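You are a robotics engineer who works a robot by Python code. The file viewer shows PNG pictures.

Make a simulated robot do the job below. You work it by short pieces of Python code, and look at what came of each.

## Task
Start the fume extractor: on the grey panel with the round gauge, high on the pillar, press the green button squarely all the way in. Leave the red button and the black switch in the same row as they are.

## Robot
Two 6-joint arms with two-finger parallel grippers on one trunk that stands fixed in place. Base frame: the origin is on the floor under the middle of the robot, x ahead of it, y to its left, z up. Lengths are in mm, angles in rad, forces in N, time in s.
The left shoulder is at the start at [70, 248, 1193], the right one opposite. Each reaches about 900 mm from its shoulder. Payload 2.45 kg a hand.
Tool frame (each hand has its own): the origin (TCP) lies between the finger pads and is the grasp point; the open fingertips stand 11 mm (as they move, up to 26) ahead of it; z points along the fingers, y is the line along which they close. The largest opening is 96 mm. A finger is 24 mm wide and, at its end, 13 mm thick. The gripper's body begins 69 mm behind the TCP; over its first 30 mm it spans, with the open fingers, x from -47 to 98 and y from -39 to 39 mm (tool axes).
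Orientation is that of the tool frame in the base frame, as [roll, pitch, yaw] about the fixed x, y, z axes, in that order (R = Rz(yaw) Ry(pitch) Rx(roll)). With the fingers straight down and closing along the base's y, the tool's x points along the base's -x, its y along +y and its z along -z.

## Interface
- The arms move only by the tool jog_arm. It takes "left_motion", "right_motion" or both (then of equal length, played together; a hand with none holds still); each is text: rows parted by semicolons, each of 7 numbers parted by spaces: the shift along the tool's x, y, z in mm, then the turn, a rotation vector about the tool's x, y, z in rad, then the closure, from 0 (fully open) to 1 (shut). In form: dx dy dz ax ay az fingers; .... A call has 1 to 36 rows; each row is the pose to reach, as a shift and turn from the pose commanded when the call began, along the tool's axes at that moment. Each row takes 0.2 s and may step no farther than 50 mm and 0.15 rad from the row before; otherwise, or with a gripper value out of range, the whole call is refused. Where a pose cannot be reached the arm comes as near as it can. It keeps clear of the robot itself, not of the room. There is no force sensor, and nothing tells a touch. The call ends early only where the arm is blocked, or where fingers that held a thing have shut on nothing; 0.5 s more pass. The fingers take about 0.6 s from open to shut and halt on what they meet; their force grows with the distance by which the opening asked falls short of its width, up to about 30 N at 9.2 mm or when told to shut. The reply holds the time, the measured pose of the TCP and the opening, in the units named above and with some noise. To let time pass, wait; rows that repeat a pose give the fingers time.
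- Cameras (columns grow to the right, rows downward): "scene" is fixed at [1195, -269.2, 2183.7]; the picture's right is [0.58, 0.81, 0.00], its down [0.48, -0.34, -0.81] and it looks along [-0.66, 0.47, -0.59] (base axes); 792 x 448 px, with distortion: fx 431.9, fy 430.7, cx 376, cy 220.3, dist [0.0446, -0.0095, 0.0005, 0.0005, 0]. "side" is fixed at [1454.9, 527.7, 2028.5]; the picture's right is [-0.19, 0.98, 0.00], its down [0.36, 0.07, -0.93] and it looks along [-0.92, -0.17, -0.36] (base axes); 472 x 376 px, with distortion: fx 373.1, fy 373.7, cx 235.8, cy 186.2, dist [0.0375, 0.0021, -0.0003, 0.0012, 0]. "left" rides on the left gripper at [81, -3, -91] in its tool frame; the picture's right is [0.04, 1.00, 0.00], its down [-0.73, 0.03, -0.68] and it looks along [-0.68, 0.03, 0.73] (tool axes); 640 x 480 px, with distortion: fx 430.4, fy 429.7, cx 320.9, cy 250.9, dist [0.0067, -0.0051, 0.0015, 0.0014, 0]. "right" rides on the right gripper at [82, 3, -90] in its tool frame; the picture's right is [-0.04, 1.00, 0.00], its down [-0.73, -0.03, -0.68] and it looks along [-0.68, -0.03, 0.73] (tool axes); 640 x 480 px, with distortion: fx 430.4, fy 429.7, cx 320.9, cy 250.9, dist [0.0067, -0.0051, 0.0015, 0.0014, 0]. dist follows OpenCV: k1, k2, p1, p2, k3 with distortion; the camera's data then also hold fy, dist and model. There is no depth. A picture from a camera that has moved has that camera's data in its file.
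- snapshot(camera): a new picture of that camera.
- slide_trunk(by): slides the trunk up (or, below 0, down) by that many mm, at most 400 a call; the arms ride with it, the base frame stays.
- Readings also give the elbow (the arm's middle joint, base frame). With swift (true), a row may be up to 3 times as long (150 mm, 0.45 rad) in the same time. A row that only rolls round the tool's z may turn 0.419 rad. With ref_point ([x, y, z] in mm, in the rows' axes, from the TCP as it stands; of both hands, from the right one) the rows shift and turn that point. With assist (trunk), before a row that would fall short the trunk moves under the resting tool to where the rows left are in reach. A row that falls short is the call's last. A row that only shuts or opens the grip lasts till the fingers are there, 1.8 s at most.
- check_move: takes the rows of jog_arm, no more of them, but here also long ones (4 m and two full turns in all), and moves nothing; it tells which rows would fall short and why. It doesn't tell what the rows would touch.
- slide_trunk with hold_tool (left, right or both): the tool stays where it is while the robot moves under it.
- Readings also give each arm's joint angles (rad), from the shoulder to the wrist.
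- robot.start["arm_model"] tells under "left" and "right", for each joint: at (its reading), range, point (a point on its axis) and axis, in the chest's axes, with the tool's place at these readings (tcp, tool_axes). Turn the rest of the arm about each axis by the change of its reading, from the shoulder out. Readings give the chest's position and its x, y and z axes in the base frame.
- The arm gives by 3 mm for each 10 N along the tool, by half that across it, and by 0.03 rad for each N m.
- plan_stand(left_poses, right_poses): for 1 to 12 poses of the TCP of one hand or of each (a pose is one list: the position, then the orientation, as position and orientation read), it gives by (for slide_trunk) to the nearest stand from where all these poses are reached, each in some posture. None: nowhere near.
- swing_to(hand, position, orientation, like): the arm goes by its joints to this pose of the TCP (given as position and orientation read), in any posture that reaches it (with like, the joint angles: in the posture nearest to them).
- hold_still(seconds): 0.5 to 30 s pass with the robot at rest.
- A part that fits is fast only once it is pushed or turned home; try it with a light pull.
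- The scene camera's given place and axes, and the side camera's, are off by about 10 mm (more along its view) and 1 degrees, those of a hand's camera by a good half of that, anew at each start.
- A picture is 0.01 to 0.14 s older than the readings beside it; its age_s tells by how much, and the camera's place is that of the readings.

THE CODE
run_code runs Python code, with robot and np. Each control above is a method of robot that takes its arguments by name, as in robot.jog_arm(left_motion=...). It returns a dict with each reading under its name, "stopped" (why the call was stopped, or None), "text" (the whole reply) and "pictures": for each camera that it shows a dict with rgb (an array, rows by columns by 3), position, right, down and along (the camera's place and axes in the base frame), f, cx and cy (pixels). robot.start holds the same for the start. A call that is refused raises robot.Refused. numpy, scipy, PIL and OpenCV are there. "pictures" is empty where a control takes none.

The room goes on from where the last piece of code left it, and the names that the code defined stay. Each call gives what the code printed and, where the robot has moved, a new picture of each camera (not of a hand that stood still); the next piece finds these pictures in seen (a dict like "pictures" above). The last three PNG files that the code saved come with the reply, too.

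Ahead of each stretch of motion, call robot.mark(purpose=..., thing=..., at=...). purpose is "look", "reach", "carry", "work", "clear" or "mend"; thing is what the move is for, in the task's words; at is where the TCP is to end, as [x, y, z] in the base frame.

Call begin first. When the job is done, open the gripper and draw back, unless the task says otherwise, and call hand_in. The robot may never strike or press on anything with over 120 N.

Request:
begin()

```text
The code runs in /workdir/runs/start0.
time_s: 0.0
left_position: [564.7, 248.1, 1444.6]
left_orientation: [3.14, -0.004, -3.142]
left_opening: 96.1
left_joint angles: [2.62, 0.0, 0.0, 0.644, 0.0, -1.972, 0.0]
left_elbow: [283.7, 248.6, 1500.9]
right_position: [563.7, -247.2, 1323.2]
right_orientation: [3.141, -0.002, 3.141]
right_opening: 95.9
right_joint angles: [2.74, 0.0, 0.0, 1.25, 0.0, -1.487, 0.0]
right_elbow: [246.1, -246.0, 1527.7]
trunk travel left (down, up): [-677.0, 163.0]
chest position: [5.2, 0.6, 1192.4]
chest axes: [[1.0, 0.0, -0.0037], [0.0, 1.0, 0.0], [0.0037, 0.0, 1.0]]
at 0 s; pictures: scene, right, left, side
```

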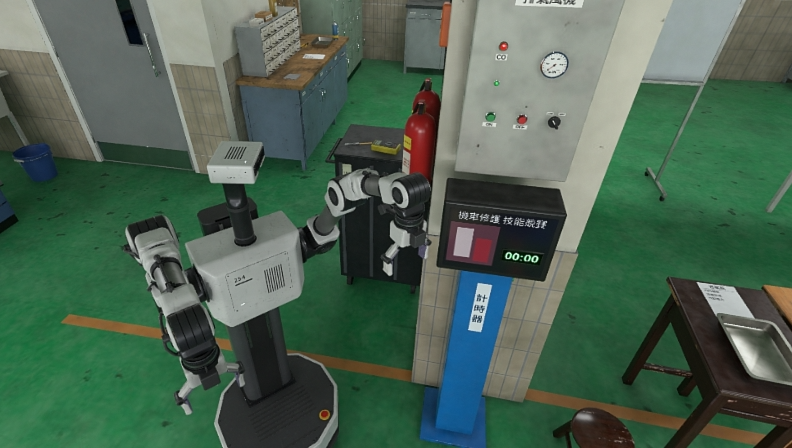

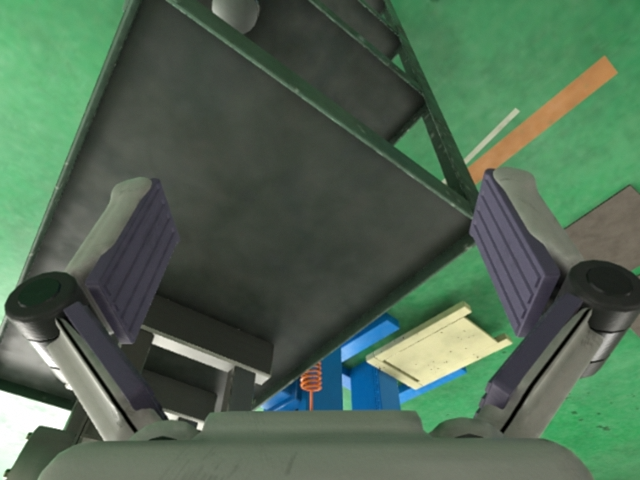

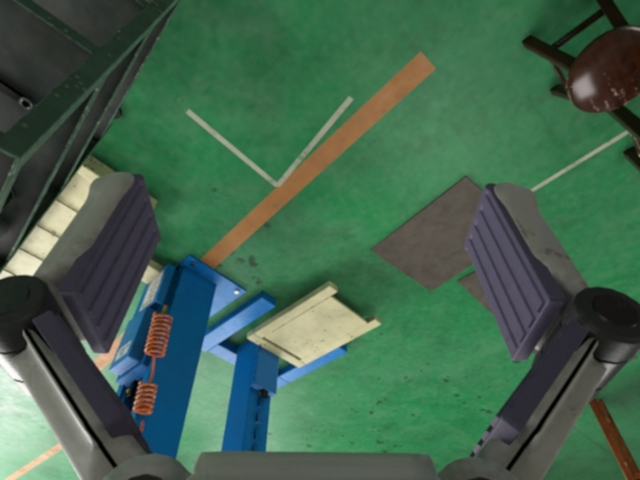

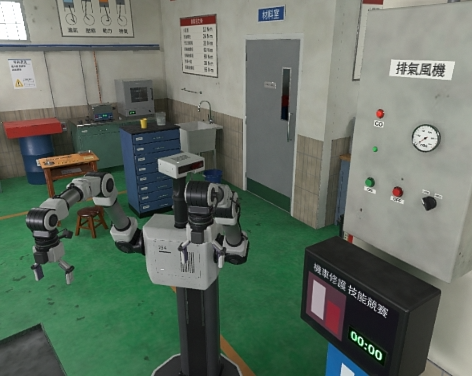

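```python
import cv2
from PIL import Image
S=robot.start
print(S.keys())
print(S['arm_model'])
for k,p in S['pictures'].items():
    print(k,{a:b for a,b in p.items() if a!='rgb'})
def crop(p,box,s,name):
    im=Image.fromarray(p['rgb']).crop(box); im=im.resize((im.width*s,im.height*s),Image.BICUBIC); im.save(name)
crop(S['pictures']['scene'],(420,0,660,290),4,'a.png')
crop(S['pictures']['side'],(292,0,472,376),4,'b.png')
```

```text
dict_keys(['stopped', 'text', 'time_s', 'left_position', 'left_orientation', 'left_opening', 'left_joint angles', 'left_elbow', 'right_position', 'right_orientation', 'right_opening', 'right_joint angles', 'right_elbow', 'trunk travel left (down, up)', 'chest position', 'chest axes', 'pictures', 'arm_model'])
{'left': {'at': [2.61939, 0.00017, 0.0, 0.64438, 0.0, -1.97222, 0.0], 'range': [[-1.15192, 2.96706], [-0.40143, 2.56563], [0.0, 0.0], [0.03491, 2.51327], [-2.86234, 2.86234], [-2.00713, 2.00713], [-3.00197, 3.00197]], 'point': [[65.5, 175.9, 0.5], [65.5, 248.2, 0.5], [121.4, 248.2, 98.4], [278.7, 248.2, 311.5], [357.8, 248.2, 379.5], [552.1, 248.3, 463.4], [552.4, 248.3, 408.4]], 'axis': [[0.0, -1.0, 0.0], [-0.8685, 0.0, 0.4956], [0.0, 0.0, 0.0], [0.0, 1.0, -0.0001], [-0.918, -0.0001, -0.3967], [0.0001, -1.0, 0.0], [-0.0064, 0.0, 1.0]], 'slides': [False, False, False, False, False, False, False], 'tcp': [553.4, 248.3, 256.8], 'tool_axes': [[-1.0, 0.0, -0.0064], [0.0, 1.0, 0.0], [0.0064, 0.0, -1.0]]}, 'right': {'at': [2.73964, 0.0, 0.0, 1.24931, 0.0, -1.48754, 0.0], 'range': [[-1.15192, 2.96706], [-0.40143, 2.56563], [0.0, 0.0], [0.03491, 2.51327], [-2.86234, 2.86234], [-2.00713, 2.00713], [-3.00197, 3.00197]], 'point': [[65.5, -175.9, 0.5], [65.5, -248.3, 0.5], [109.3, -248.3, 104.4], [239.8, -248.3, 334.9], [341.5, -248.3, 358.1], [552.5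, -248.3, 341.9], [552.9, -248.3, 286.9]], 'axis': [[0.0, -1.0, 0.0], [0.9217, 0.0, -0.3878], [0.0, 0.0, 0.0], [0.0, 1.0, 0.0001], [0.9971, 0.0, -0.0767], [0.0, -1.0, 0.0], [0.0065, 0.0, -1.0]], 'slides': [False, False, False, False, False, False, False], 'tcp': [553.8, -248.3, 135.3], 'tool_axes': [[-1.0, 0.0001, -0.0065], [0.0001, 1.0, 0.0], [0.0065, 0.0, -1.0]]}}
scene {'position': array([1195. , -269.2, 2183.7]), 'right': array([0.5814, 0.8136, 0.    ]), 'down': array([ 0.4814, -0.344 , -0.8062]), 'along': array([-0.6559,  0.4687, -0.5917]), 'f': 431.9, 'cx': 376.0, 'cy': 220.3, 'fy': 430.7, 'dist': array([ 0.0446, -0.0095,  0.0005,  0.0005,  0.    ]), 'model': 'radial', 'age_s': 0.024}
right {'position': array([ 482. , -245.1, 1413.8]), 'right': array([0.0426, 0.9991, 0.001 ]), 'down': array([ 0.7341, -0.0319,  0.6784]), 'along': array([ 0.6778, -0.0282, -0.7347]), 'f': 430.4, 'cx': 320.9, 'cy': 250.9, 'fy': 429.7, 'dist': array([ 0.0067, -0.0051,  0.0015,  0.0014,  0.    ]), 'model': 'radial', 'age_s': 0.03}
left {'position': array([ 485.4,  244.8, 1535. ]), 'right': array([-0.0402,  0.9992,  0.    ]), 'down': array([0.7345, 0.0296, 0.678 ]), 'along': array([ 0.6774,  0.0273, -0.7351]), 'f': 430.4, 'cx': 320.9, 'cy': 250.9, 'fy': 429.7, 'dist': array([ 0.0067, -0.0051,  0.0015,  0.0014,  0.    ]), 'model': 'radial', 'age_s': 0.032}
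side {'position': array([1454.9,  527.7, 2028.5]), 'right': array([-0.1872,  0.9823,  0.    ]), 'down': array([ 0.3556,  0.0678, -0.9322]), 'along': array([-0.9157, -0.1745, -0.362 ]), 'f': 373.1, 'cx': 235.8, 'cy': 186.2, 'fy': 373.7, 'dist': array([ 0.0375,  0.0021, -0.0003,  0.0012,  0.    ]), 'model': 'radial', 'age_s': 0.021}
at 0 s; pictures: a.png, b.png
```

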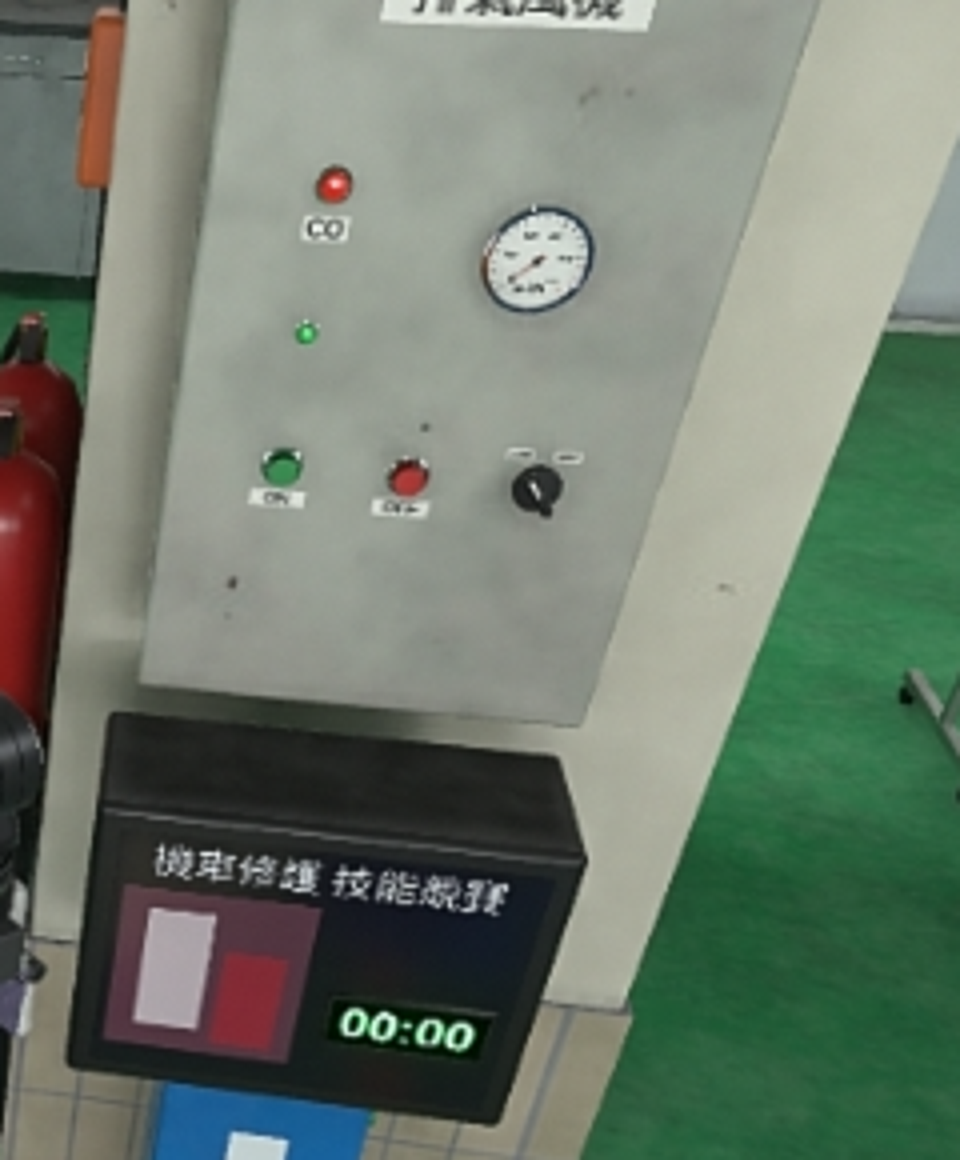

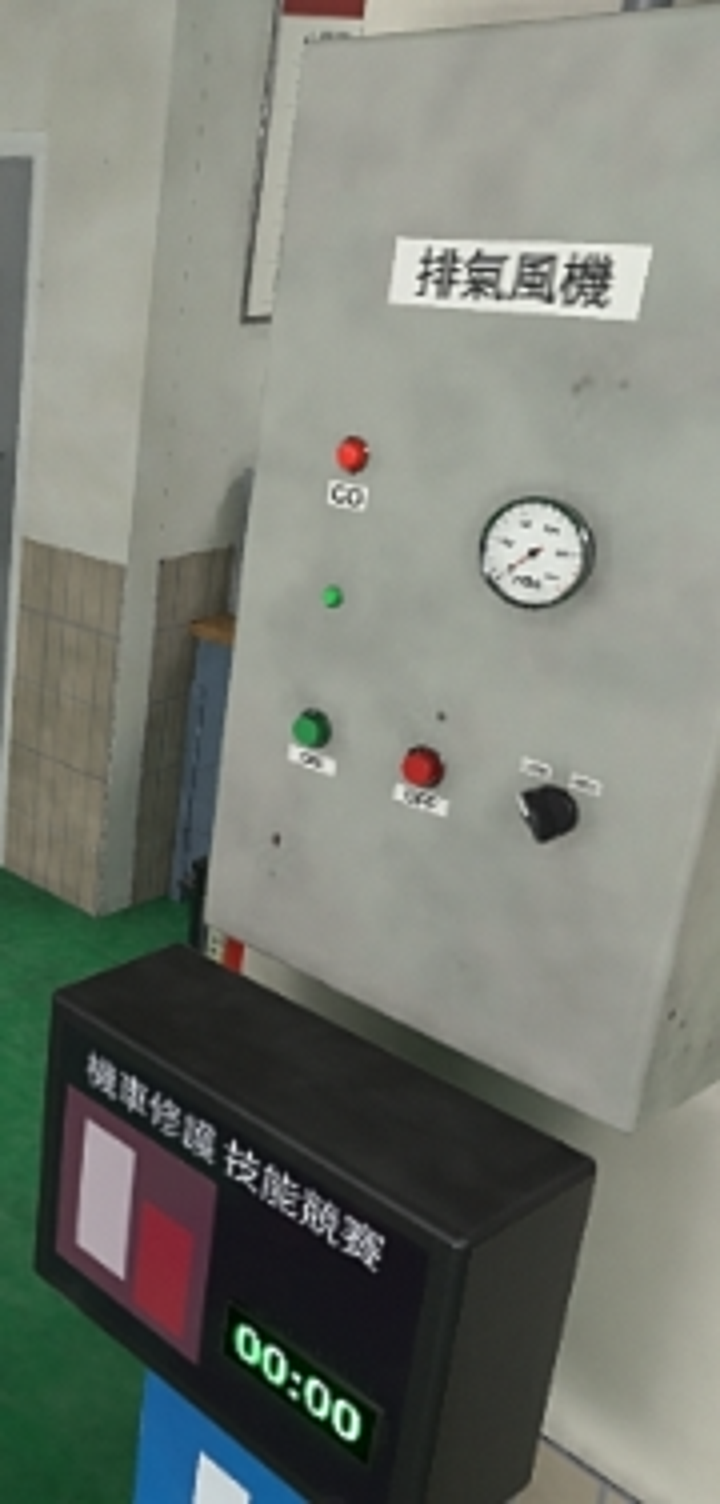

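```python
from scipy.spatial.transform import Rotation as Rot
np.set_printoptions(precision=3,suppress=True)
def K(p): return np.array([[p['f'],0,p['cx']],[0,p['fy'],p['cy']],[0,0,1.]])
def ray(p,uv):
    n=cv2.undistortPoints(np.array([[uv]],float),K(p),np.array(p['dist'],float))[0,0]
    d=n[0]*p['right']+n[1]*p['down']+p['along']
    return np.array(p['position'],float),d/np.linalg.norm(d)
def proj(p,X):
    d=np.array(X,float)-p['position']; c=np.array([d@p['right'],d@p['down'],d@p['along']])
    return cv2.projectPoints(c[None],np.zeros(3),np.zeros(3),K(p),np.array(p['dist'],float))[0][0,0]
def tri(rs):
    A=np.zeros((3,3));b=np.zeros(3)
    for o,d in rs:
        M=np.eye(3)-np.outer(d,d);A+=M;b+=M@o
    X=np.linalg.solve(A,b)
    return X,[np.linalg.norm(np.cross(X-o,d)) for o,d in rs]
sc=S['pictures']['scene'];sd=S['pictures']['side']
A=lambda u,v:(420+(u+.5)/4-.5,(v+.5)/4-.5)
B=lambda u,v:(292+(u+.5)/4-.5,(v+.5)/4-.5)
F={'green':((283,469),(309,730)),'red':((408,479),(421,769)),'CO':((335,185),(351,454)),'COlab':((326,229),(347,496)),'led':((307,333),(331,597)),'gauge':((539,260),(534,552)),
'ON':((277,498),(311,760)),'OFF':((400,508),(421,800)),'spot':((425,427),(441,716)),'spot2':((232,582),(276,839)),'spot3':((630,93),(624,384)),'bl':((140,683),(206,922)),'br':((583,725),(633,1132)),
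'lab_bl':((381,21),(388,303)),'lab_br':((647,32),(638,320)),'tbl':((110,714),(181,943)),'tbr':((558,757),(596,1163)),'tfl':((102,808),(54,995)),'tfr':((586,860),(463,1245)),'tBl':((68,1065),(36,1270))}
P={}
for k,(a,b) in F.items():
    X,e=tri([ray(sc,A(*a)),ray(sd,B(*b))]);P[k]=X;print(k,X,np.round(e,1))
pl=np.array([P[k] for k in ['COlab','ON','OFF','spot','spot2','spot3','bl','br','lab_bl','lab_br']])
c=pl.mean(0);u,s,vt=np.linalg.svd(pl-c);print(c,vt[2],s,(pl-c)@vt[2],(P['green']-c)@vt[2])
```

```text
green [ 401.539  714.318 1661.445] [8.7 8.7]
red [ 466.146  775.744 1661.177] [7.9 7.9]
CO [ 401.425  716.392 1858.762] [11.1 11.1]
COlab [ 399.151  718.058 1830.011] [10.7 10.7]
led [ 399.552  717.013 1759.849] [10.2 10.2]
gauge [ 506.518  807.238 1820.023] [9.3 9.3]
ON [ 396.622  719.222 1636.279] [8. 8.]
OFF [ 461.776  779.944 1636.61 ] [7.1 7.1]
spot [ 465.961  782.402 1698.951] [8. 8.]
spot2 [ 378.145  705.583 1563.818] [7.5 7.5]
spot3 [ 524.407  830.874 1921.207] [10.4 10.4]
bl [ 330.272  668.315 1464.473] [6.6 6.6]
br [ 583.581  899.653 1470.96 ] [2.6 2.6]
lab_bl [ 407.893  724.139 1956.144] [12.4 12.4]
lab_br [ 524.449  831.051 1955.508] [10.7 10.7]
tbl [ 316.044  652.091 1434.807] [5.5 5.5]
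tbr [ 579.472  885.152 1443.648] [3.3 3.3]
tfl [ 415.506  551.268 1432.625] [6. 6.]
tfr [ 674.736  787.17  1440.265] [2.2 2.2]
tBl [ 408.644  552.523 1161.392] [3.8 3.8]
[ 447.226  765.924 1713.396] [-0.677  0.735  0.021] [578.042 312.235   3.56 ] [-0.175 -1.713 -1.171 -0.875 -0.767 -0.094  2.137  0.87   1.053  0.735] -8.116425781286484
at 0 s; pictures: none, as the robot has not moved
```

```python
from scipy.optimize import least_squares
M=S['arm_model']['left']
q0=np.array(M['at']);rng=np.array(M['range'])
def fk(q,chest,cax,pts=False):
    R=np.eye(3);t=np.zeros(3);J=[]
    for i in range(7):
        a=np.array(M['axis'][i]);p=np.array(M['point'][i])
        J.append(R@p+t)
        if np.linalg.norm(a)<.5: continue
        Ri=Rot.from_rotvec(a/np.linalg.norm(a)*(q[i]-q0[i])).as_matrix()
        t=t+R@(p-Ri@p);R=R@Ri
    C=np.array(cax).T
    X=C@(R@np.array(M['tcp'])+t)+chest; Rt=C@R@np.array(M['tool_axes']).T
    if pts: return X,Rt,np.array([C@j+chest for j in J])
    return X,Rt
ch=np.array(S['chest position']);cax=S['chest axes']
print(fk(q0,ch,cax))
idx=[0,1,3,4,5,6]
def ik(X,R,chest,qs):
    def f(x):
        q=np.zeros(7);q[idx]=x;a,b=fk(q,chest,cax)
        return np.r_[a-X,300*Rot.from_matrix(b@R.T).as_rotvec()]
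    r=least_squares(f,np.clip(np.array(qs)[idx],rng[idx,0]+1e-4,rng[idx,1]-1e-4),bounds=(rng[idx,0],rng[idx,1]))
    q=np.zeros(7);q[idx]=r.x;return q,np.linalg.norm(r.fun)
n=np.array([-0.677,0.736,0]);n/=np.linalg.norm(n)
def Rt(roll,n=n):
    x=np.array([0,0,-1.]);x=x-(x@n)*n;x/=np.linalg.norm(x);y=np.cross(n,x)
    return np.c_[x,y,n]@Rot.from_rotvec([0,0,roll]).as_matrix()
G=P['green']
rs=np.random.default_rng(0)
for up in [100,160]:
  for d in [20,100,140]:
    sols=[]
    for i in range(20):
        q,e=ik(G-d*n,Rt(0),ch+[0,0,up],rs.uniform(rng[:,0],rng[:,1]))
        if e<1 and not any(np.abs(q-s).max()<.02 for s in sols): sols.append(q)
    print(up,d,sols)
for roll in [0,np.pi/2,-np.pi/2,np.pi]:
    e=list(Rot.from_matrix(Rt(roll)).as_euler('xyz'))
    print(roll,robot.plan_stand(left_poses=[[float(v) for v in list(G-d*n)+e] for d in (10,70,130)])['text'])
```

```text
(array([ 559.55 ,  248.9  , 1447.152]), array([[-1.   ,  0.   ,  0.003],
       [ 0.   ,  1.   ,  0.   ],
       [-0.003,  0.   , -1.   ]]))
100 20 [array([ 2.502,  0.472,  0.   ,  0.554,  1.08 ,  1.883, -1.884]), array([ 2.502,  0.472,  0.   ,  0.554, -2.062, -1.883,  1.257])]
100 100 []
100 140 []
160 20 [array([ 2.596,  0.526,  0.   ,  0.891,  1.099,  1.992, -1.638]), array([ 2.595,  0.525,  0.   ,  0.891, -2.042, -1.992,  1.504])]
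160 100 []
160 140 []
0 by: None
1.5707963267948966 by: None
-1.5707963267948966 by: None
3.141592653589793 by: None
at 0 s; pictures: scene, side
```

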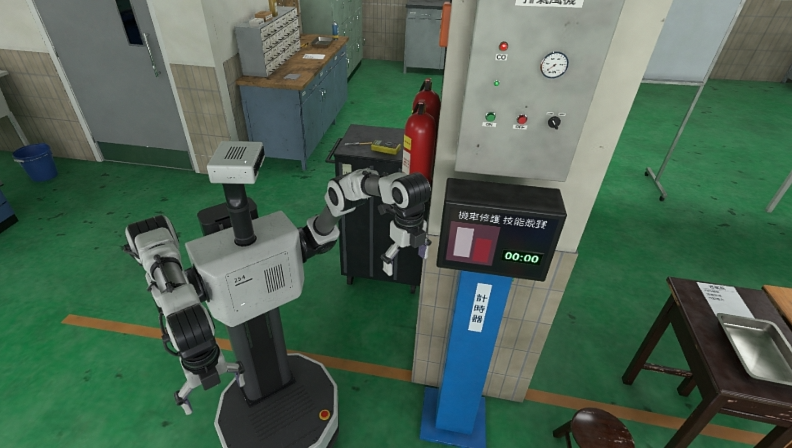

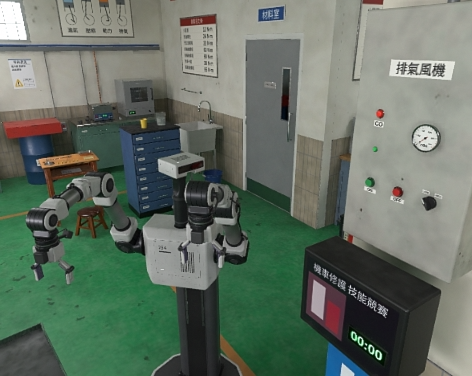

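```python
import warnings;warnings.filterwarnings('ignore')
qa=np.array([2.5,.47,0,.55,-2.06,-1.88,1.26])
for lean in [0,5,10,15]:
  nn=Rot.from_euler('z',-lean,degrees=True).apply(n)
  print('lean',lean)
  for up in [40,70,100,120,140,160]:
    out=[]
    for d in [10,30,50,70,100,130]:
        q,e=ik(G-d*n,Rt(0,nn),ch+[0,0,up],qa)
        out.append(f"d{d}: el{q[3]:.2f} w{q[5]:.2f} e{e:4.1f}")
    print(up,' | '.join(out))
for ds in [(15,),(15,40),(15,60),(15,80)]:
    e=list(Rot.from_matrix(Rt(-np.pi/2)).as_euler('xyz'))
    print(ds,robot.plan_stand(left_poses=[[float(v) for v in list(G-d*n)+e] for d in ds])['text'])
```

```text
lean 0
40 d10: el0.18 w-1.73 e17.5 | d30: el0.18 w-1.75 e20.0 | d50: el0.18 w-1.77 e23.0 | d70: el0.18 w-1.79 e26.5 | d100: el0.18 w-1.82 e32.5 | d130: el0.18 w-1.85 e39.5
70 d10: el0.18 w-1.75 e 2.9 | d30: el0.18 w-1.78 e 5.5 | d50: el0.18 w-1.80 e 8.5 | d70: el0.18 w-1.82 e12.0 | d100: el0.18 w-1.85 e18.2 | d130: el0.18 w-1.88 e25.3
100 d10: el0.58 w-1.88 e 0.0 | d30: el0.53 w-1.89 e 0.0 | d50: el0.45 w-1.89 e 0.0 | d70: el0.34 w-1.88 e 0.0 | d100: el0.18 w-1.88 e 4.6 | d130: el0.18 w-1.91 e11.8
120 d10: el0.71 w-1.92 e 0.0 | d30: el0.68 w-1.93 e 0.0 | d50: el0.63 w-1.94 e 0.0 | d70: el0.57 w-1.95 e 0.0 | d100: el0.42 w-1.95 e 0.0 | d130: el0.18 w-1.92 e 3.3
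140 d10: el0.82 w-1.96 e 0.0 | d30: el0.79 w-1.97 e 0.0 | d50: el0.75 w-1.98 e 0.0 | d70: el0.70 w-1.98 e 0.0 | d100: el0.60 w-1.99 e 0.0 | d130: el0.45 w-1.99 e 0.0
160 d10: el0.90 w-1.99 e 0.0 | d30: el0.88 w-2.00 e 0.0 | d50: el0.84 w-2.00 e 0.0 | d70: el0.79 w-2.01 e 0.9 | d100: el0.69 w-2.01 e 3.5 | d130: el0.55 w-2.01 e 5.0
lean 5
40 d10: el0.18 w-1.68 e 5.8 | d30: el0.18 w-1.70 e 8.3 | d50: el0.18 w-1.72 e11.3 | d70: el0.18 w-1.74 e14.8 | d100: el0.18 w-1.77 e20.8 | d130: el0.18 w-1.80 e27.9
70 d10: el0.54 w-1.79 e 0.0 | d30: el0.49 w-1.80 e 0.0 | d50: el0.40 w-1.80 e 0.0 | d70: el0.18 w-1.77 e 0.1 | d100: el0.18 w-1.80 e 6.3 | d130: el0.18 w-1.83 e13.5
100 d10: el0.76 w-1.86 e 0.0 | d30: el0.72 w-1.87 e 0.0 | d50: el0.68 w-1.88 e 0.0 | d70: el0.63 w-1.89 e 0.0 | d100: el0.51 w-1.89 e 0.0 | d130: el0.24 w-1.87 e 0.0
120 d10: el0.86 w-1.90 e 0.0 | d30: el0.83 w-1.90 e 0.0 | d50: el0.80 w-1.91 e 0.0 | d70: el0.75 w-1.92 e 0.0 | d100: el0.66 w-1.93 e 0.0 | d130: el0.54 w-1.93 e 0.0
140 d10: el0.95 w-1.93 e 0.0 | d30: el0.92 w-1.93 e 0.0 | d50: el0.89 w-1.94 e 0.0 | d70: el0.85 w-1.95 e 0.0 | d100: el0.78 w-1.96 e 0.0 | d130: el0.68 w-1.96 e 0.0
160 d10: el1.02 w-1.95 e 0.0 | d30: el1.00 w-1.96 e 0.0 | d50: el0.97 w-1.96 e 0.0 | d70: el0.93 w-1.97 e 0.0 | d100: el0.87 w-1.98 e 0.0 | d130: el0.78 w-1.99 e 0.0
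lean 10
40 d10: el0.47 w-1.69 e 0.0 | d30: el0.40 w-1.70 e 0.0 | d50: el0.25 w-1.69 e 0.0 | d70: el0.18 w-1.69 e 3.1 | d100: el0.18 w-1.72 e 9.2 | d130: el0.18 w-1.75 e16.2
70 d10: el0.73 w-1.77 e 0.0 | d30: el0.69 w-1.78 e 0.0 | d50: el0.65 w-1.79 e 0.0 | d70: el0.59 w-1.80 e 0.0 | d100: el0.46 w-1.80 e 0.0 | d130: el0.18 w-1.78 e 1.6
100 d10: el0.90 w-1.83 e 0.0 | d30: el0.87 w-1.84 e 0.0 | d50: el0.83 w-1.84 e 0.0 | d70: el0.79 w-1.85 e 0.0 | d100: el0.71 w-1.86 e 0.0 | d130: el0.60 w-1.87 e 0.0
120 d10: el0.98 w-1.86 e 0.0 | d30: el0.96 w-1.87 e 0.0 | d50: el0.93 w-1.87 e 0.0 | d70: el0.89 w-1.88 e 0.0 | d100: el0.82 w-1.89 e 0.0 | d130: el0.73 w-1.90 e 0.0
140 d10: el1.06 w-1.89 e 0.0 | d30: el1.04 w-1.89 e 0.0 | d50: el1.01 w-1.90 e 0.0 | d70: el0.98 w-1.90 e 0.0 | d100: el0.91 w-1.91 e 0.0 | d130: el0.83 w-1.92 e 0.0
160 d10: el1.13 w-1.91 e 0.0 | d30: el1.11 w-1.92 e 0.0 | d50: el1.08 w-1.92 e 0.0 | d70: el1.05 w-1.92 e 0.0 | d100: el0.99 w-1.93 e 0.0 | d130: el0.92 w-1.94 e 0.0
lean 15
40 d10: el0.68 w-1.68 e 0.0 | d30: el0.64 w-1.69 e 0.0 | d50: el0.59 w-1.70 e 0.0 | d70: el0.53 w-1.70 e 0.0 | d100: el0.37 w-1.70 e 0.0 | d130: el0.18 w-1.70 e 4.6
70 d10: el0.87 w-1.74 e 0.0 | d30: el0.84 w-1.75 e 0.0 | d50: el0.81 w-1.76 e 0.0 | d70: el0.76 w-1.76 e 0.0 | d100: el0.68 w-1.78 e 0.0 | d130: el0.57 w-1.78 e 0.0
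100 d10: el1.01 w-1.79 e 0.0 | d30: el0.99 w-1.79 e 0.0 | d50: el0.96 w-1.80 e 0.0 | d70: el0.92 w-1.81 e 0.0 | d100: el0.86 w-1.82 e 0.0 | d130: el0.77 w-1.83 e 0.0
120 d10: el1.09 w-1.82 e 0.0 | d30: el1.07 w-1.82 e 0.0 | d50: el1.04 w-1.83 e 0.0 | d70: el1.01 w-1.83 e 0.0 | d100: el0.95 w-1.84 e 0.0 | d130: el0.88 w-1.85 e 0.0
140 d10: el1.16 w-1.84 e 0.0 | d30: el1.14 w-1.85 e 0.0 | d50: el1.12 w-1.85 e 0.0 | d70: el1.08 w-1.85 e 0.0 | d100: el1.03 w-1.86 e 0.0 | d130: el0.96 w-1.87 e 0.0
160 d10: el1.22 w-1.87 e 0.0 | d30: el1.21 w-1.87 e 0.0 | d50: el1.18 w-1.87 e 0.0 | d70: el1.15 w-1.87 e 0.0 | d100: el1.10 w-1.88 e 0.0 | d130: el1.04 w-1.88 e 0.0
(15,) by: None
(15, 40) by: None
(15, 60) by: None
(15, 80) by: None
at 0 s; pictures: scene, side
```

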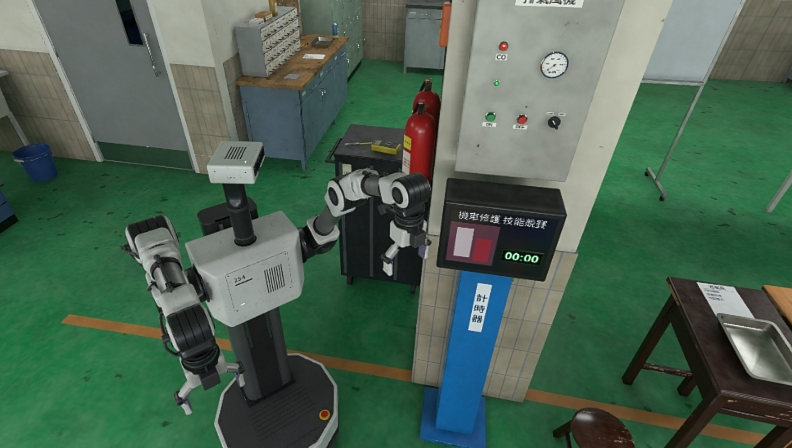

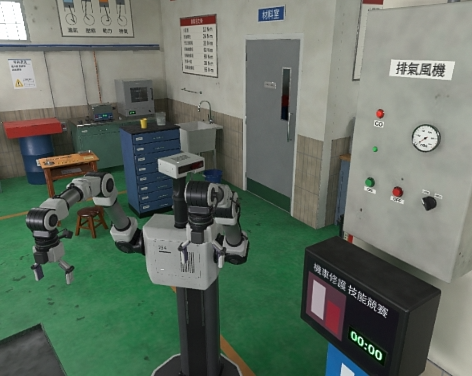

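```python
def pose(X,R): return [float(v) for v in list(X)+list(Rot.from_matrix(R).as_euler('xyz'))]
def nlean(yaw,pitch=0):
    nn=Rot.from_euler('z',-yaw,degrees=True).apply(n)
    return nn*np.cos(np.radians(pitch))+np.array([0,0,np.sin(np.radians(pitch))])
for lean,pit in [(0,0),(3,0),(6,0),(10,0),(3,3),(6,4)]:
  out=[]
  for roll in [0,45,90,135,180,-135,-90,-45]:
    R=Rt(np.radians(roll),nlean(lean,pit))
    out.append((roll,robot.plan_stand(left_poses=[pose(G-d*n,R) for d in (15,70)])['by']))
  print(lean,pit,out)
```

```text
0 0 [(0, None), (45, None), (90, None), (135, None), (180, None), (-135, None), (-90, None), (-45, None)]
3 0 [(0, None), (45, None), (90, None), (135, None), (180, None), (-135, None), (-90, None), (-45, None)]
6 0 [(0, None), (45, None), (90, None), (135, None), (180, None), (-135, None), (-90, None), (-45, None)]
10 0 [(0, None), (45, None), (90, None), (135, None), (180, None), (-135, None), (-90, None), (-45, None)]
3 3 [(0, None), (45, None), (90, None), (135, None), (180, None), (-135, None), (-90, None), (-45, None)]
6 4 [(0, None), (45, None), (90, None), (135, None), (180, None), (-135, None), (-90, None), (-45, None)]
at 0 s; pictures: scene, side
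```

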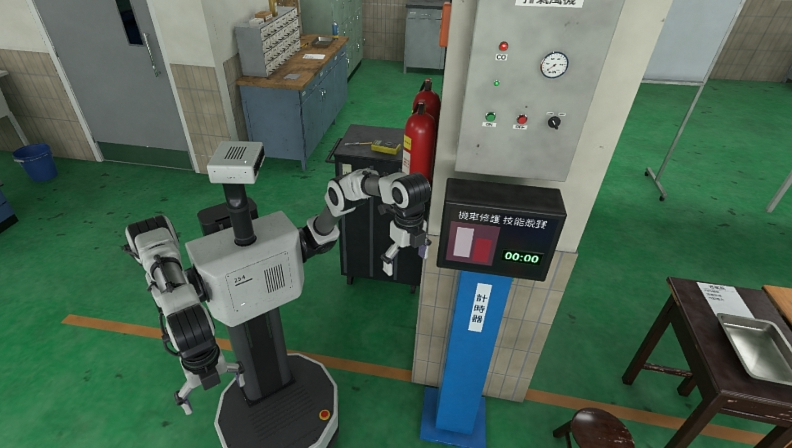

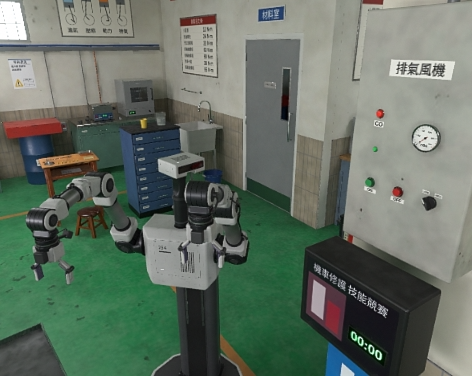

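```python
X0=np.array(S['left_position']);R0=Rot.from_euler('xyz',S['left_orientation']).as_matrix()
for dz in [0,50,100,150,200]:
    print(dz,robot.plan_stand(left_poses=[pose(X0+[0,0,dz],R0)])['text'])
for lean,pit in [(15,0),(20,0),(30,0),(45,0),(10,10),(0,10),(0,20),(20,20)]:
    print(lean,pit,[robot.plan_stand(left_poses=[pose(G-d*n,Rt(np.radians(roll),nlean(lean,pit))) for d in (15,)])['by'] for roll in (0,90,180,-90)])
def rows(poses,X0,R0,g):
    gs=g if hasattr(g,'__len__') else [g]*len(poses)
    return '; '.join(' '.join(f'{v:.4f}' for v in list(R0.T@(X-X0))+list(Rot.from_matrix(R0.T@R).as_rotvec())+[gg]) for (X,R),gg in zip(poses,gs))
for roll in (0,90,-90):
  for dz in (0,125):
    print(roll,dz,robot.check_move(left_motion=rows([(G-50*n-[0,0,dz],Rt(np.radians(roll)))],X0,R0,1))['text'])
```

```text
0 by: 100.0
50 by: 100.0
100 by: None
150 by: None
200 by: None
15 0 [100.0, 100.0, 100.0, 100.0]
20 0 [100.0, 100.0, 100.0, 100.0]
30 0 [None, None, None, None]
45 0 [None, None, None, None]
10 10 [100.0, 100.0, 100.0, 100.0]
0 10 [None, None, None, None]
0 20 [100.0, 100.0, 100.0, 100.0]
20 20 [100.0, 100.0, 100.0, 100.0]
0 0 left hand would fall short: row 1 (row 1: the arm is stretched; short by 84.0 mm and 0.419 rad; the last pose is in reach with the trunk moved by 100.0 mm; with assist the robot looks for a place from which the rows are in reach)
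0 125 every row is in reach
90 0 left hand would fall short: row 1 (row 1: joint 5 at its end (1 is at the shoulder); short by 486.0 mm and 1.658 rad; the last pose is in reach with the trunk moved by 100.0 mm; with assist the robot looks for a place from which the rows are in reach)
90 125 left hand would fall short: row 1 (row 1: joint 5 at its end (1 is at the shoulder); short by 436.0 mm and 1.623 rad; another posture of the arm reaches the last pose; with assist the robot looks for a place from which the rows are in reach)
-90 0 left hand would fall short: row 1 (row 1: joint 5 at its end (1 is at the shoulder); short by 493.0 mm and 2.601 rad; the last pose is in reach with the trunk moved by 100.0 mm; with assist the robot looks for a place from which the rows are in reach)
-90 125 left hand would fall short: row 1 (row 1: joint 5 at its end (1 is at the shoulder); short by 451.0 mm and 2.583 rad; another posture of the arm reaches the last pose; with assist the robot looks for a place from which the rows are in reach)
at 0 s; pictures: scene, side
```

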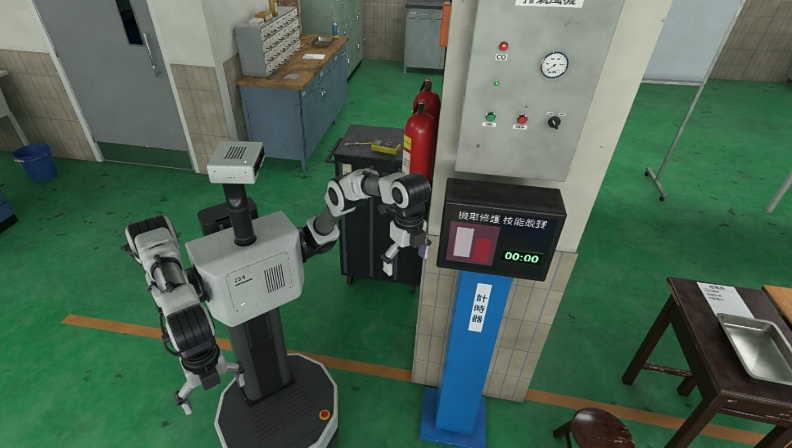

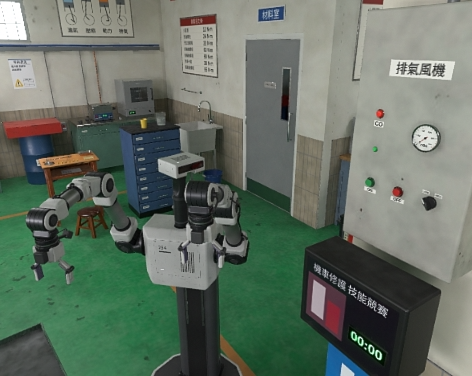

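```python
up=125
for roll in (90,-90):
    print(roll,Rt(np.radians(roll))[:,0],ik(G-105*n,Rt(np.radians(roll),nlean(3)),ch+[0,0,up],np.r_[qa[:6],0]))
Rp=Rt(np.radians(90),nlean(4));Xp=G-115*n
qp,e=ik(Xp,Rp,ch+[0,0,up],np.r_[qa[:6],0]);print(qp,e)
def jpath(qs,qe,Xs,Xe,chest,N,bow=0.2):
    out=[];a0=Xs-fk(qs,chest,cax)[0];a1=Xe-fk(qe,chest,cax)[0]
    v=np.minimum(1,np.minimum((np.arange(N)+.7)/3,(N-np.arange(N)-.3)/4));ss=np.cumsum(v)/v.sum()
    for s in ss:
        q=qs+(qe-qs)*s;q[5]+=bow*np.sin(np.pi*s)
        X,R,J=fk(q,chest,cax,True);out.append((X+a0*(1-s)+a1*s,R,J))
    return out
pa=jpath(q0,qp,X0+[0,0,up],Xp,ch+[0,0,up],20,0.1)
pX,pR=X0+[0,0,up],R0
for X,R,J in pa:
    print(X.round(0),R[:,2].round(2),'step',round(np.linalg.norm(X-pX)),round(Rot.from_matrix(pR.T@R).magnitude(),3),'d',round((G-X)@n),'el',J[3].round(0),'wr',J[5].round(0));pX,pR=X,R
print(robot.check_move(left_motion=rows([(X-[0,0,up],R) for X,R,J in pa],X0,R0,1))['text'])
```

```text
90 [-0.736 -0.677 -0.   ] (array([ 2.433,  0.36 ,  0.   ,  0.601, -1.937, -1.95 , -0.236]), np.float64(5.977637123075007e-13))
-90 [ 0.736  0.677 -0.   ] (array([ 2.16 ,  0.348,  0.   ,  0.035, -1.936, -1.841,  2.608]), np.float64(10.865714312296554))
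[ 2.428  0.345  0.     0.602 -1.923 -1.946 -0.234] 3.614722989572927e-12
[ 566.  255. 1569.] [ 0.01  0.02 -1.  ] step 8 0.023 d 449 el [ 286.  251. 1627.] wr [ 560.  252. 1778.]
[ 570.  273. 1566.] [ 0.01  0.07 -1.  ] step 18 0.055 d 439 el [ 288.  255. 1626.] wr [ 563.  259. 1775.]
[ 574.  302. 1564.] [ 0.01  0.15 -0.99] step 29 0.087 d 421 el [ 291.  262. 1623.] wr [ 567.  271. 1770.]
[ 577.  333. 1562.] [ 0.01  0.24 -0.97] step 32 0.097 d 399 el [ 294.  269. 1621.] wr [ 571.  284. 1765.]
[ 579.  364. 1562.] [-0.01  0.33 -0.95] step 31 0.098 d 377 el [ 297.  277. 1618.] wr [ 576.  297. 1759.]
[ 578.  395. 1563.] [-0.03  0.41 -0.91] step 31 0.098 d 354 el [ 300.  285. 1615.] wr [ 580.  311. 1753.]
[ 576.  425. 1566.] [-0.05  0.49 -0.87] step 30 0.099 d 331 el [ 303.  292. 1611.] wr [ 583.  324. 1747.]
[ 572.  453. 1570.] [-0.09  0.57 -0.82] step 29 0.099 d 307 el [ 306.  300. 1608.] wr [ 587.  337. 1740.]
[ 566.  481. 1575.] [-0.13  0.63 -0.76] step 28 0.1 d 284 el [ 309.  308. 1604.] wr [ 590.  350. 1734.]
[ 559.  506. 1581.] [-0.18  0.69 -0.7 ] step 27 0.101 d 260 el [ 311.  315. 1601.] wr [ 593.  363. 1727.]
[ 551.  529. 1589.] [-0.23  0.74 -0.63] step 26 0.102 d 237 el [ 313.  323. 1597.] wr [ 596.  376. 1719.]
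[ 542.  551. 1597.] [-0.28  0.78 -0.55] step 25 0.104 d 215 el [ 316.  330. 1593.] wr [ 599.  389. 1712.]
[ 532.  570. 1607.] [-0.34  0.81 -0.47] step 23 0.105 d 195 el [ 318.  338. 1588.] wr [ 601.  402. 1704.]
[ 521.  586. 1616.] [-0.4   0.83 -0.38] step 22 0.106 d 175 el [ 320.  345. 1584.] wr [ 603.  415. 1697.]
[ 511.  600. 1627.] [-0.46  0.84 -0.3 ] step 21 0.107 d 158 el [ 321.  352. 1580.] wr [ 605.  428. 1688.]
[ 500.  612. 1638.] [-0.52  0.83 -0.2 ] step 19 0.108 d 142 el [ 323.  360. 1575.] wr [ 606.  440. 1680.]
[ 491.  621. 1648.] [-0.56  0.82 -0.12] step 16 0.1 d 129 el [ 324.  366. 1571.] wr [ 607.  452. 1672.]
[ 485.  626. 1655.] [-0.6   0.8  -0.06] step 11 0.073 d 121 el [ 325.  371. 1568.] wr [ 608.  461. 1667.]
[ 481.  629. 1660.] [-0.62  0.79 -0.02] step 7 0.046 d 117 el [ 325.  374. 1566.] wr [ 608.  466. 1663.]
[ 479.  630. 1661.] [-0.62  0.78  0.  ] step 3 0.019 d 115 el [ 326.  376. 1565.] wr [ 608.  468. 1661.]
every row is in reach
at 0 s; pictures: scene, side
```

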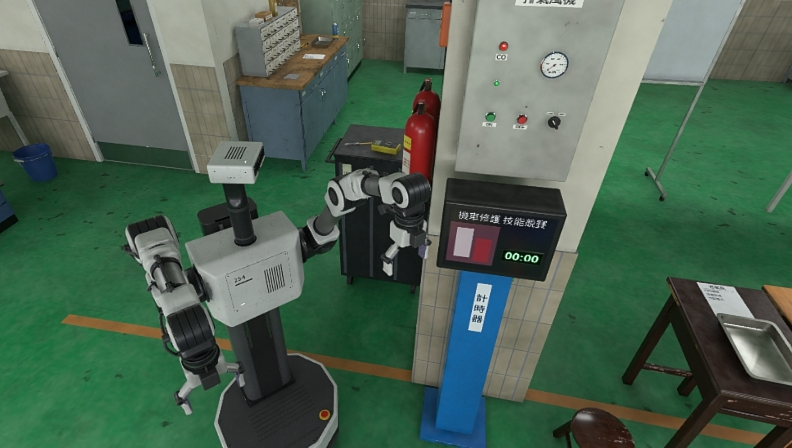

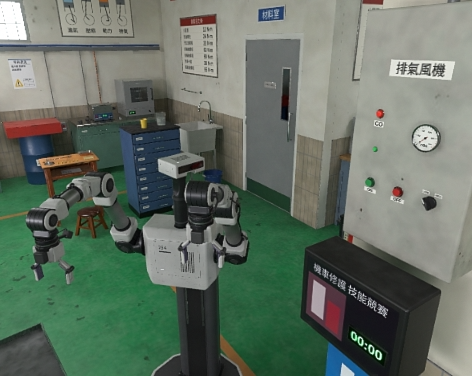

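```python
robot.mark(purpose="reach",thing="green button",at=[float(v) for v in Xp])
r=robot.slide_trunk(by=125);print(r['text'])
def cur(r): return np.array(r['left_position']),Rot.from_euler('xyz',r['left_orientation']).as_matrix()
Xc,Rc=cur(r)
mv=rows([(X,R) for X,R,J in pa],Xc,Rc,list(np.minimum(1,np.arange(1,21)/10)))
t=robot.check_move(left_motion=mv)['text'];print(t)
if 'every row' in t and r['stopped'] is None:
    r1=robot.jog_arm(left_motion=mv);print(r1['text'])
```

```text
time_s: 2.1
left_position: [565.2, 247.5, 1569.5]
left_orientation: [3.14, -0.004, -3.142]
left_opening: 96.1
left_joint angles: [2.618, 0.0, 0.0, 0.644, 0.0, -1.972, 0.0]
left_elbow: [283.6, 249.6, 1624.8]
right_position: [564.1, -248.2, 1446.5]
right_orientation: [3.141, -0.002, 3.141]
right_opening: 95.9
right_joint angles: [2.738, 0.0, 0.0, 1.25, 0.0, -1.487, 0.0]
right_elbow: [243.4, -249.2, 1653.5]
trunk travel left (down, up): [-802.0, 38.0]
chest position: [5.7, 1.0, 1317.2]
chest axes: [[1.0, 0.0, -0.0038], [0.0, 1.0, 0.0], [0.0038, 0.0, 1.0]]
every row is in reach
time_s: 7.5
left_position: [475.7, 630.5, 1659.9]
left_orientation: [1.575, 0.001, -2.464]
left_opening: 0.0
left_joint angles: [2.471, 0.351, 0.0, 0.665, -1.923, -1.962, -0.204]
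left_elbow: [311.8, 376.2, 1577.2]
right_position: [563.1, -247.7, 1449.6]
right_orientation: [-3.141, -0.002, 3.141]
right_opening: 95.9
right_joint angles: [2.74, 0.0, 0.0, 1.25, 0.0, -1.489, 0.0]
right_elbow: [244.9, -247.9, 1649.4]
left joints allow a turn about the tool's z of: [2.793, -3.142]
trunk travel left (down, up): [-802.0, 38.0]
chest position: [4.9, 0.2, 1316.6]
chest axes: [[1.0, 0.0, -0.0036], [0.0, 1.0, -0.0009], [0.0036, 0.0009, 1.0]]
at 8 s; pictures: scene, right, left, side
```

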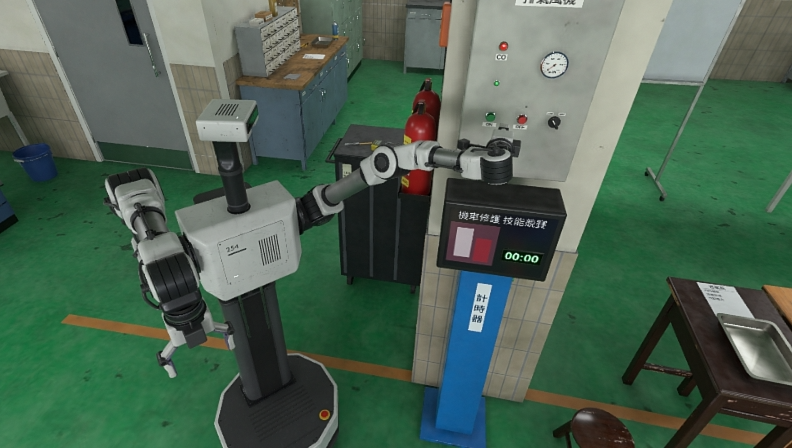

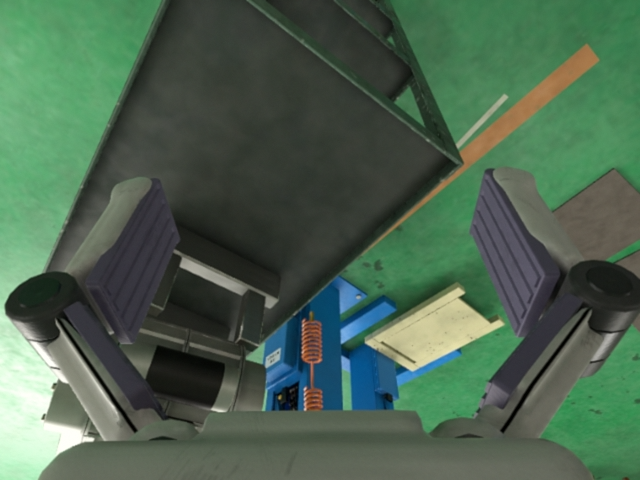

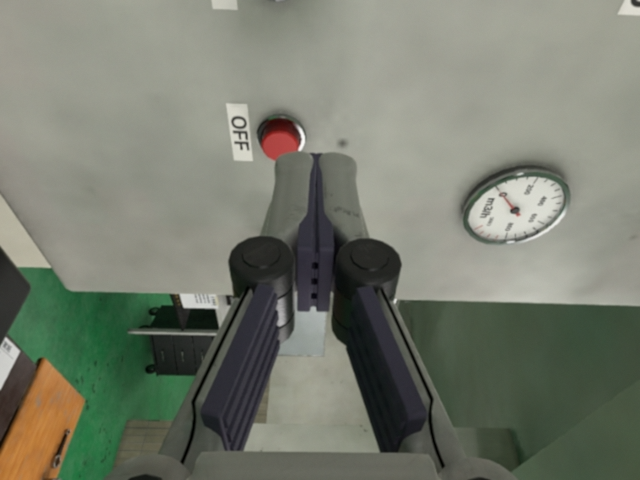

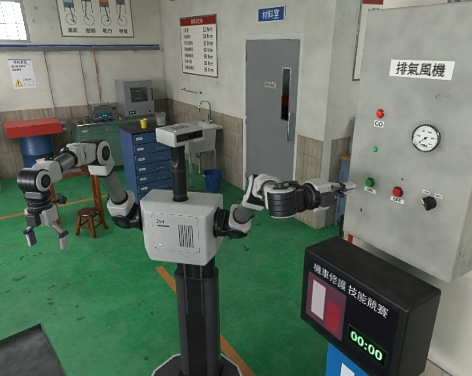

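```python
h1=seen['left'];sc1=seen['scene'];sd1=seen['side']
print({a:b for a,b in h1.items() if a!='rgb'})
for k in ['green','red','OFF','ON','spot','gauge','br']: print(k,proj(h1,P[k]))
X1,R1=cur(r1)
print('tip',proj(sc1,X1+R1[:,2]*24),proj(sd1,X1+R1[:,2]*24),proj(h1,X1+R1[:,2]*24))
crop(h1,(160,0,400,200),5,'a.png')
crop(sc1,(450,90,570,190),9,'b.png')
crop(sd1,(300,160,450,230),8,'c.png')
```

```text
{'position': array([ 469.8,  509. , 1657.5]), 'right': array([-0.035, -0.022,  0.999]), 'down': array([ 0.997, -0.07 ,  0.034]), 'along': array([0.069, 0.997, 0.024]), 'f': 430.4, 'cx': 320.9, 'cy': 250.9, 'fy': 429.7, 'dist': array([ 0.007, -0.005,  0.002,  0.001,  0.   ]), 'model': 'radial', 'age_s': 0.031}
green [325.121  74.456]
red [317.734 215.132]
OFF [278.647 206.842]
ON [272.201  65.108]
spot [377.049 217.098]
gauge [540.781 281.26 ]
br [103.135 338.488]
tip [489.753 132.828] [347.736 185.598] [319.65  192.831]
at 8 s; pictures: a.png, b.png, c.png
```

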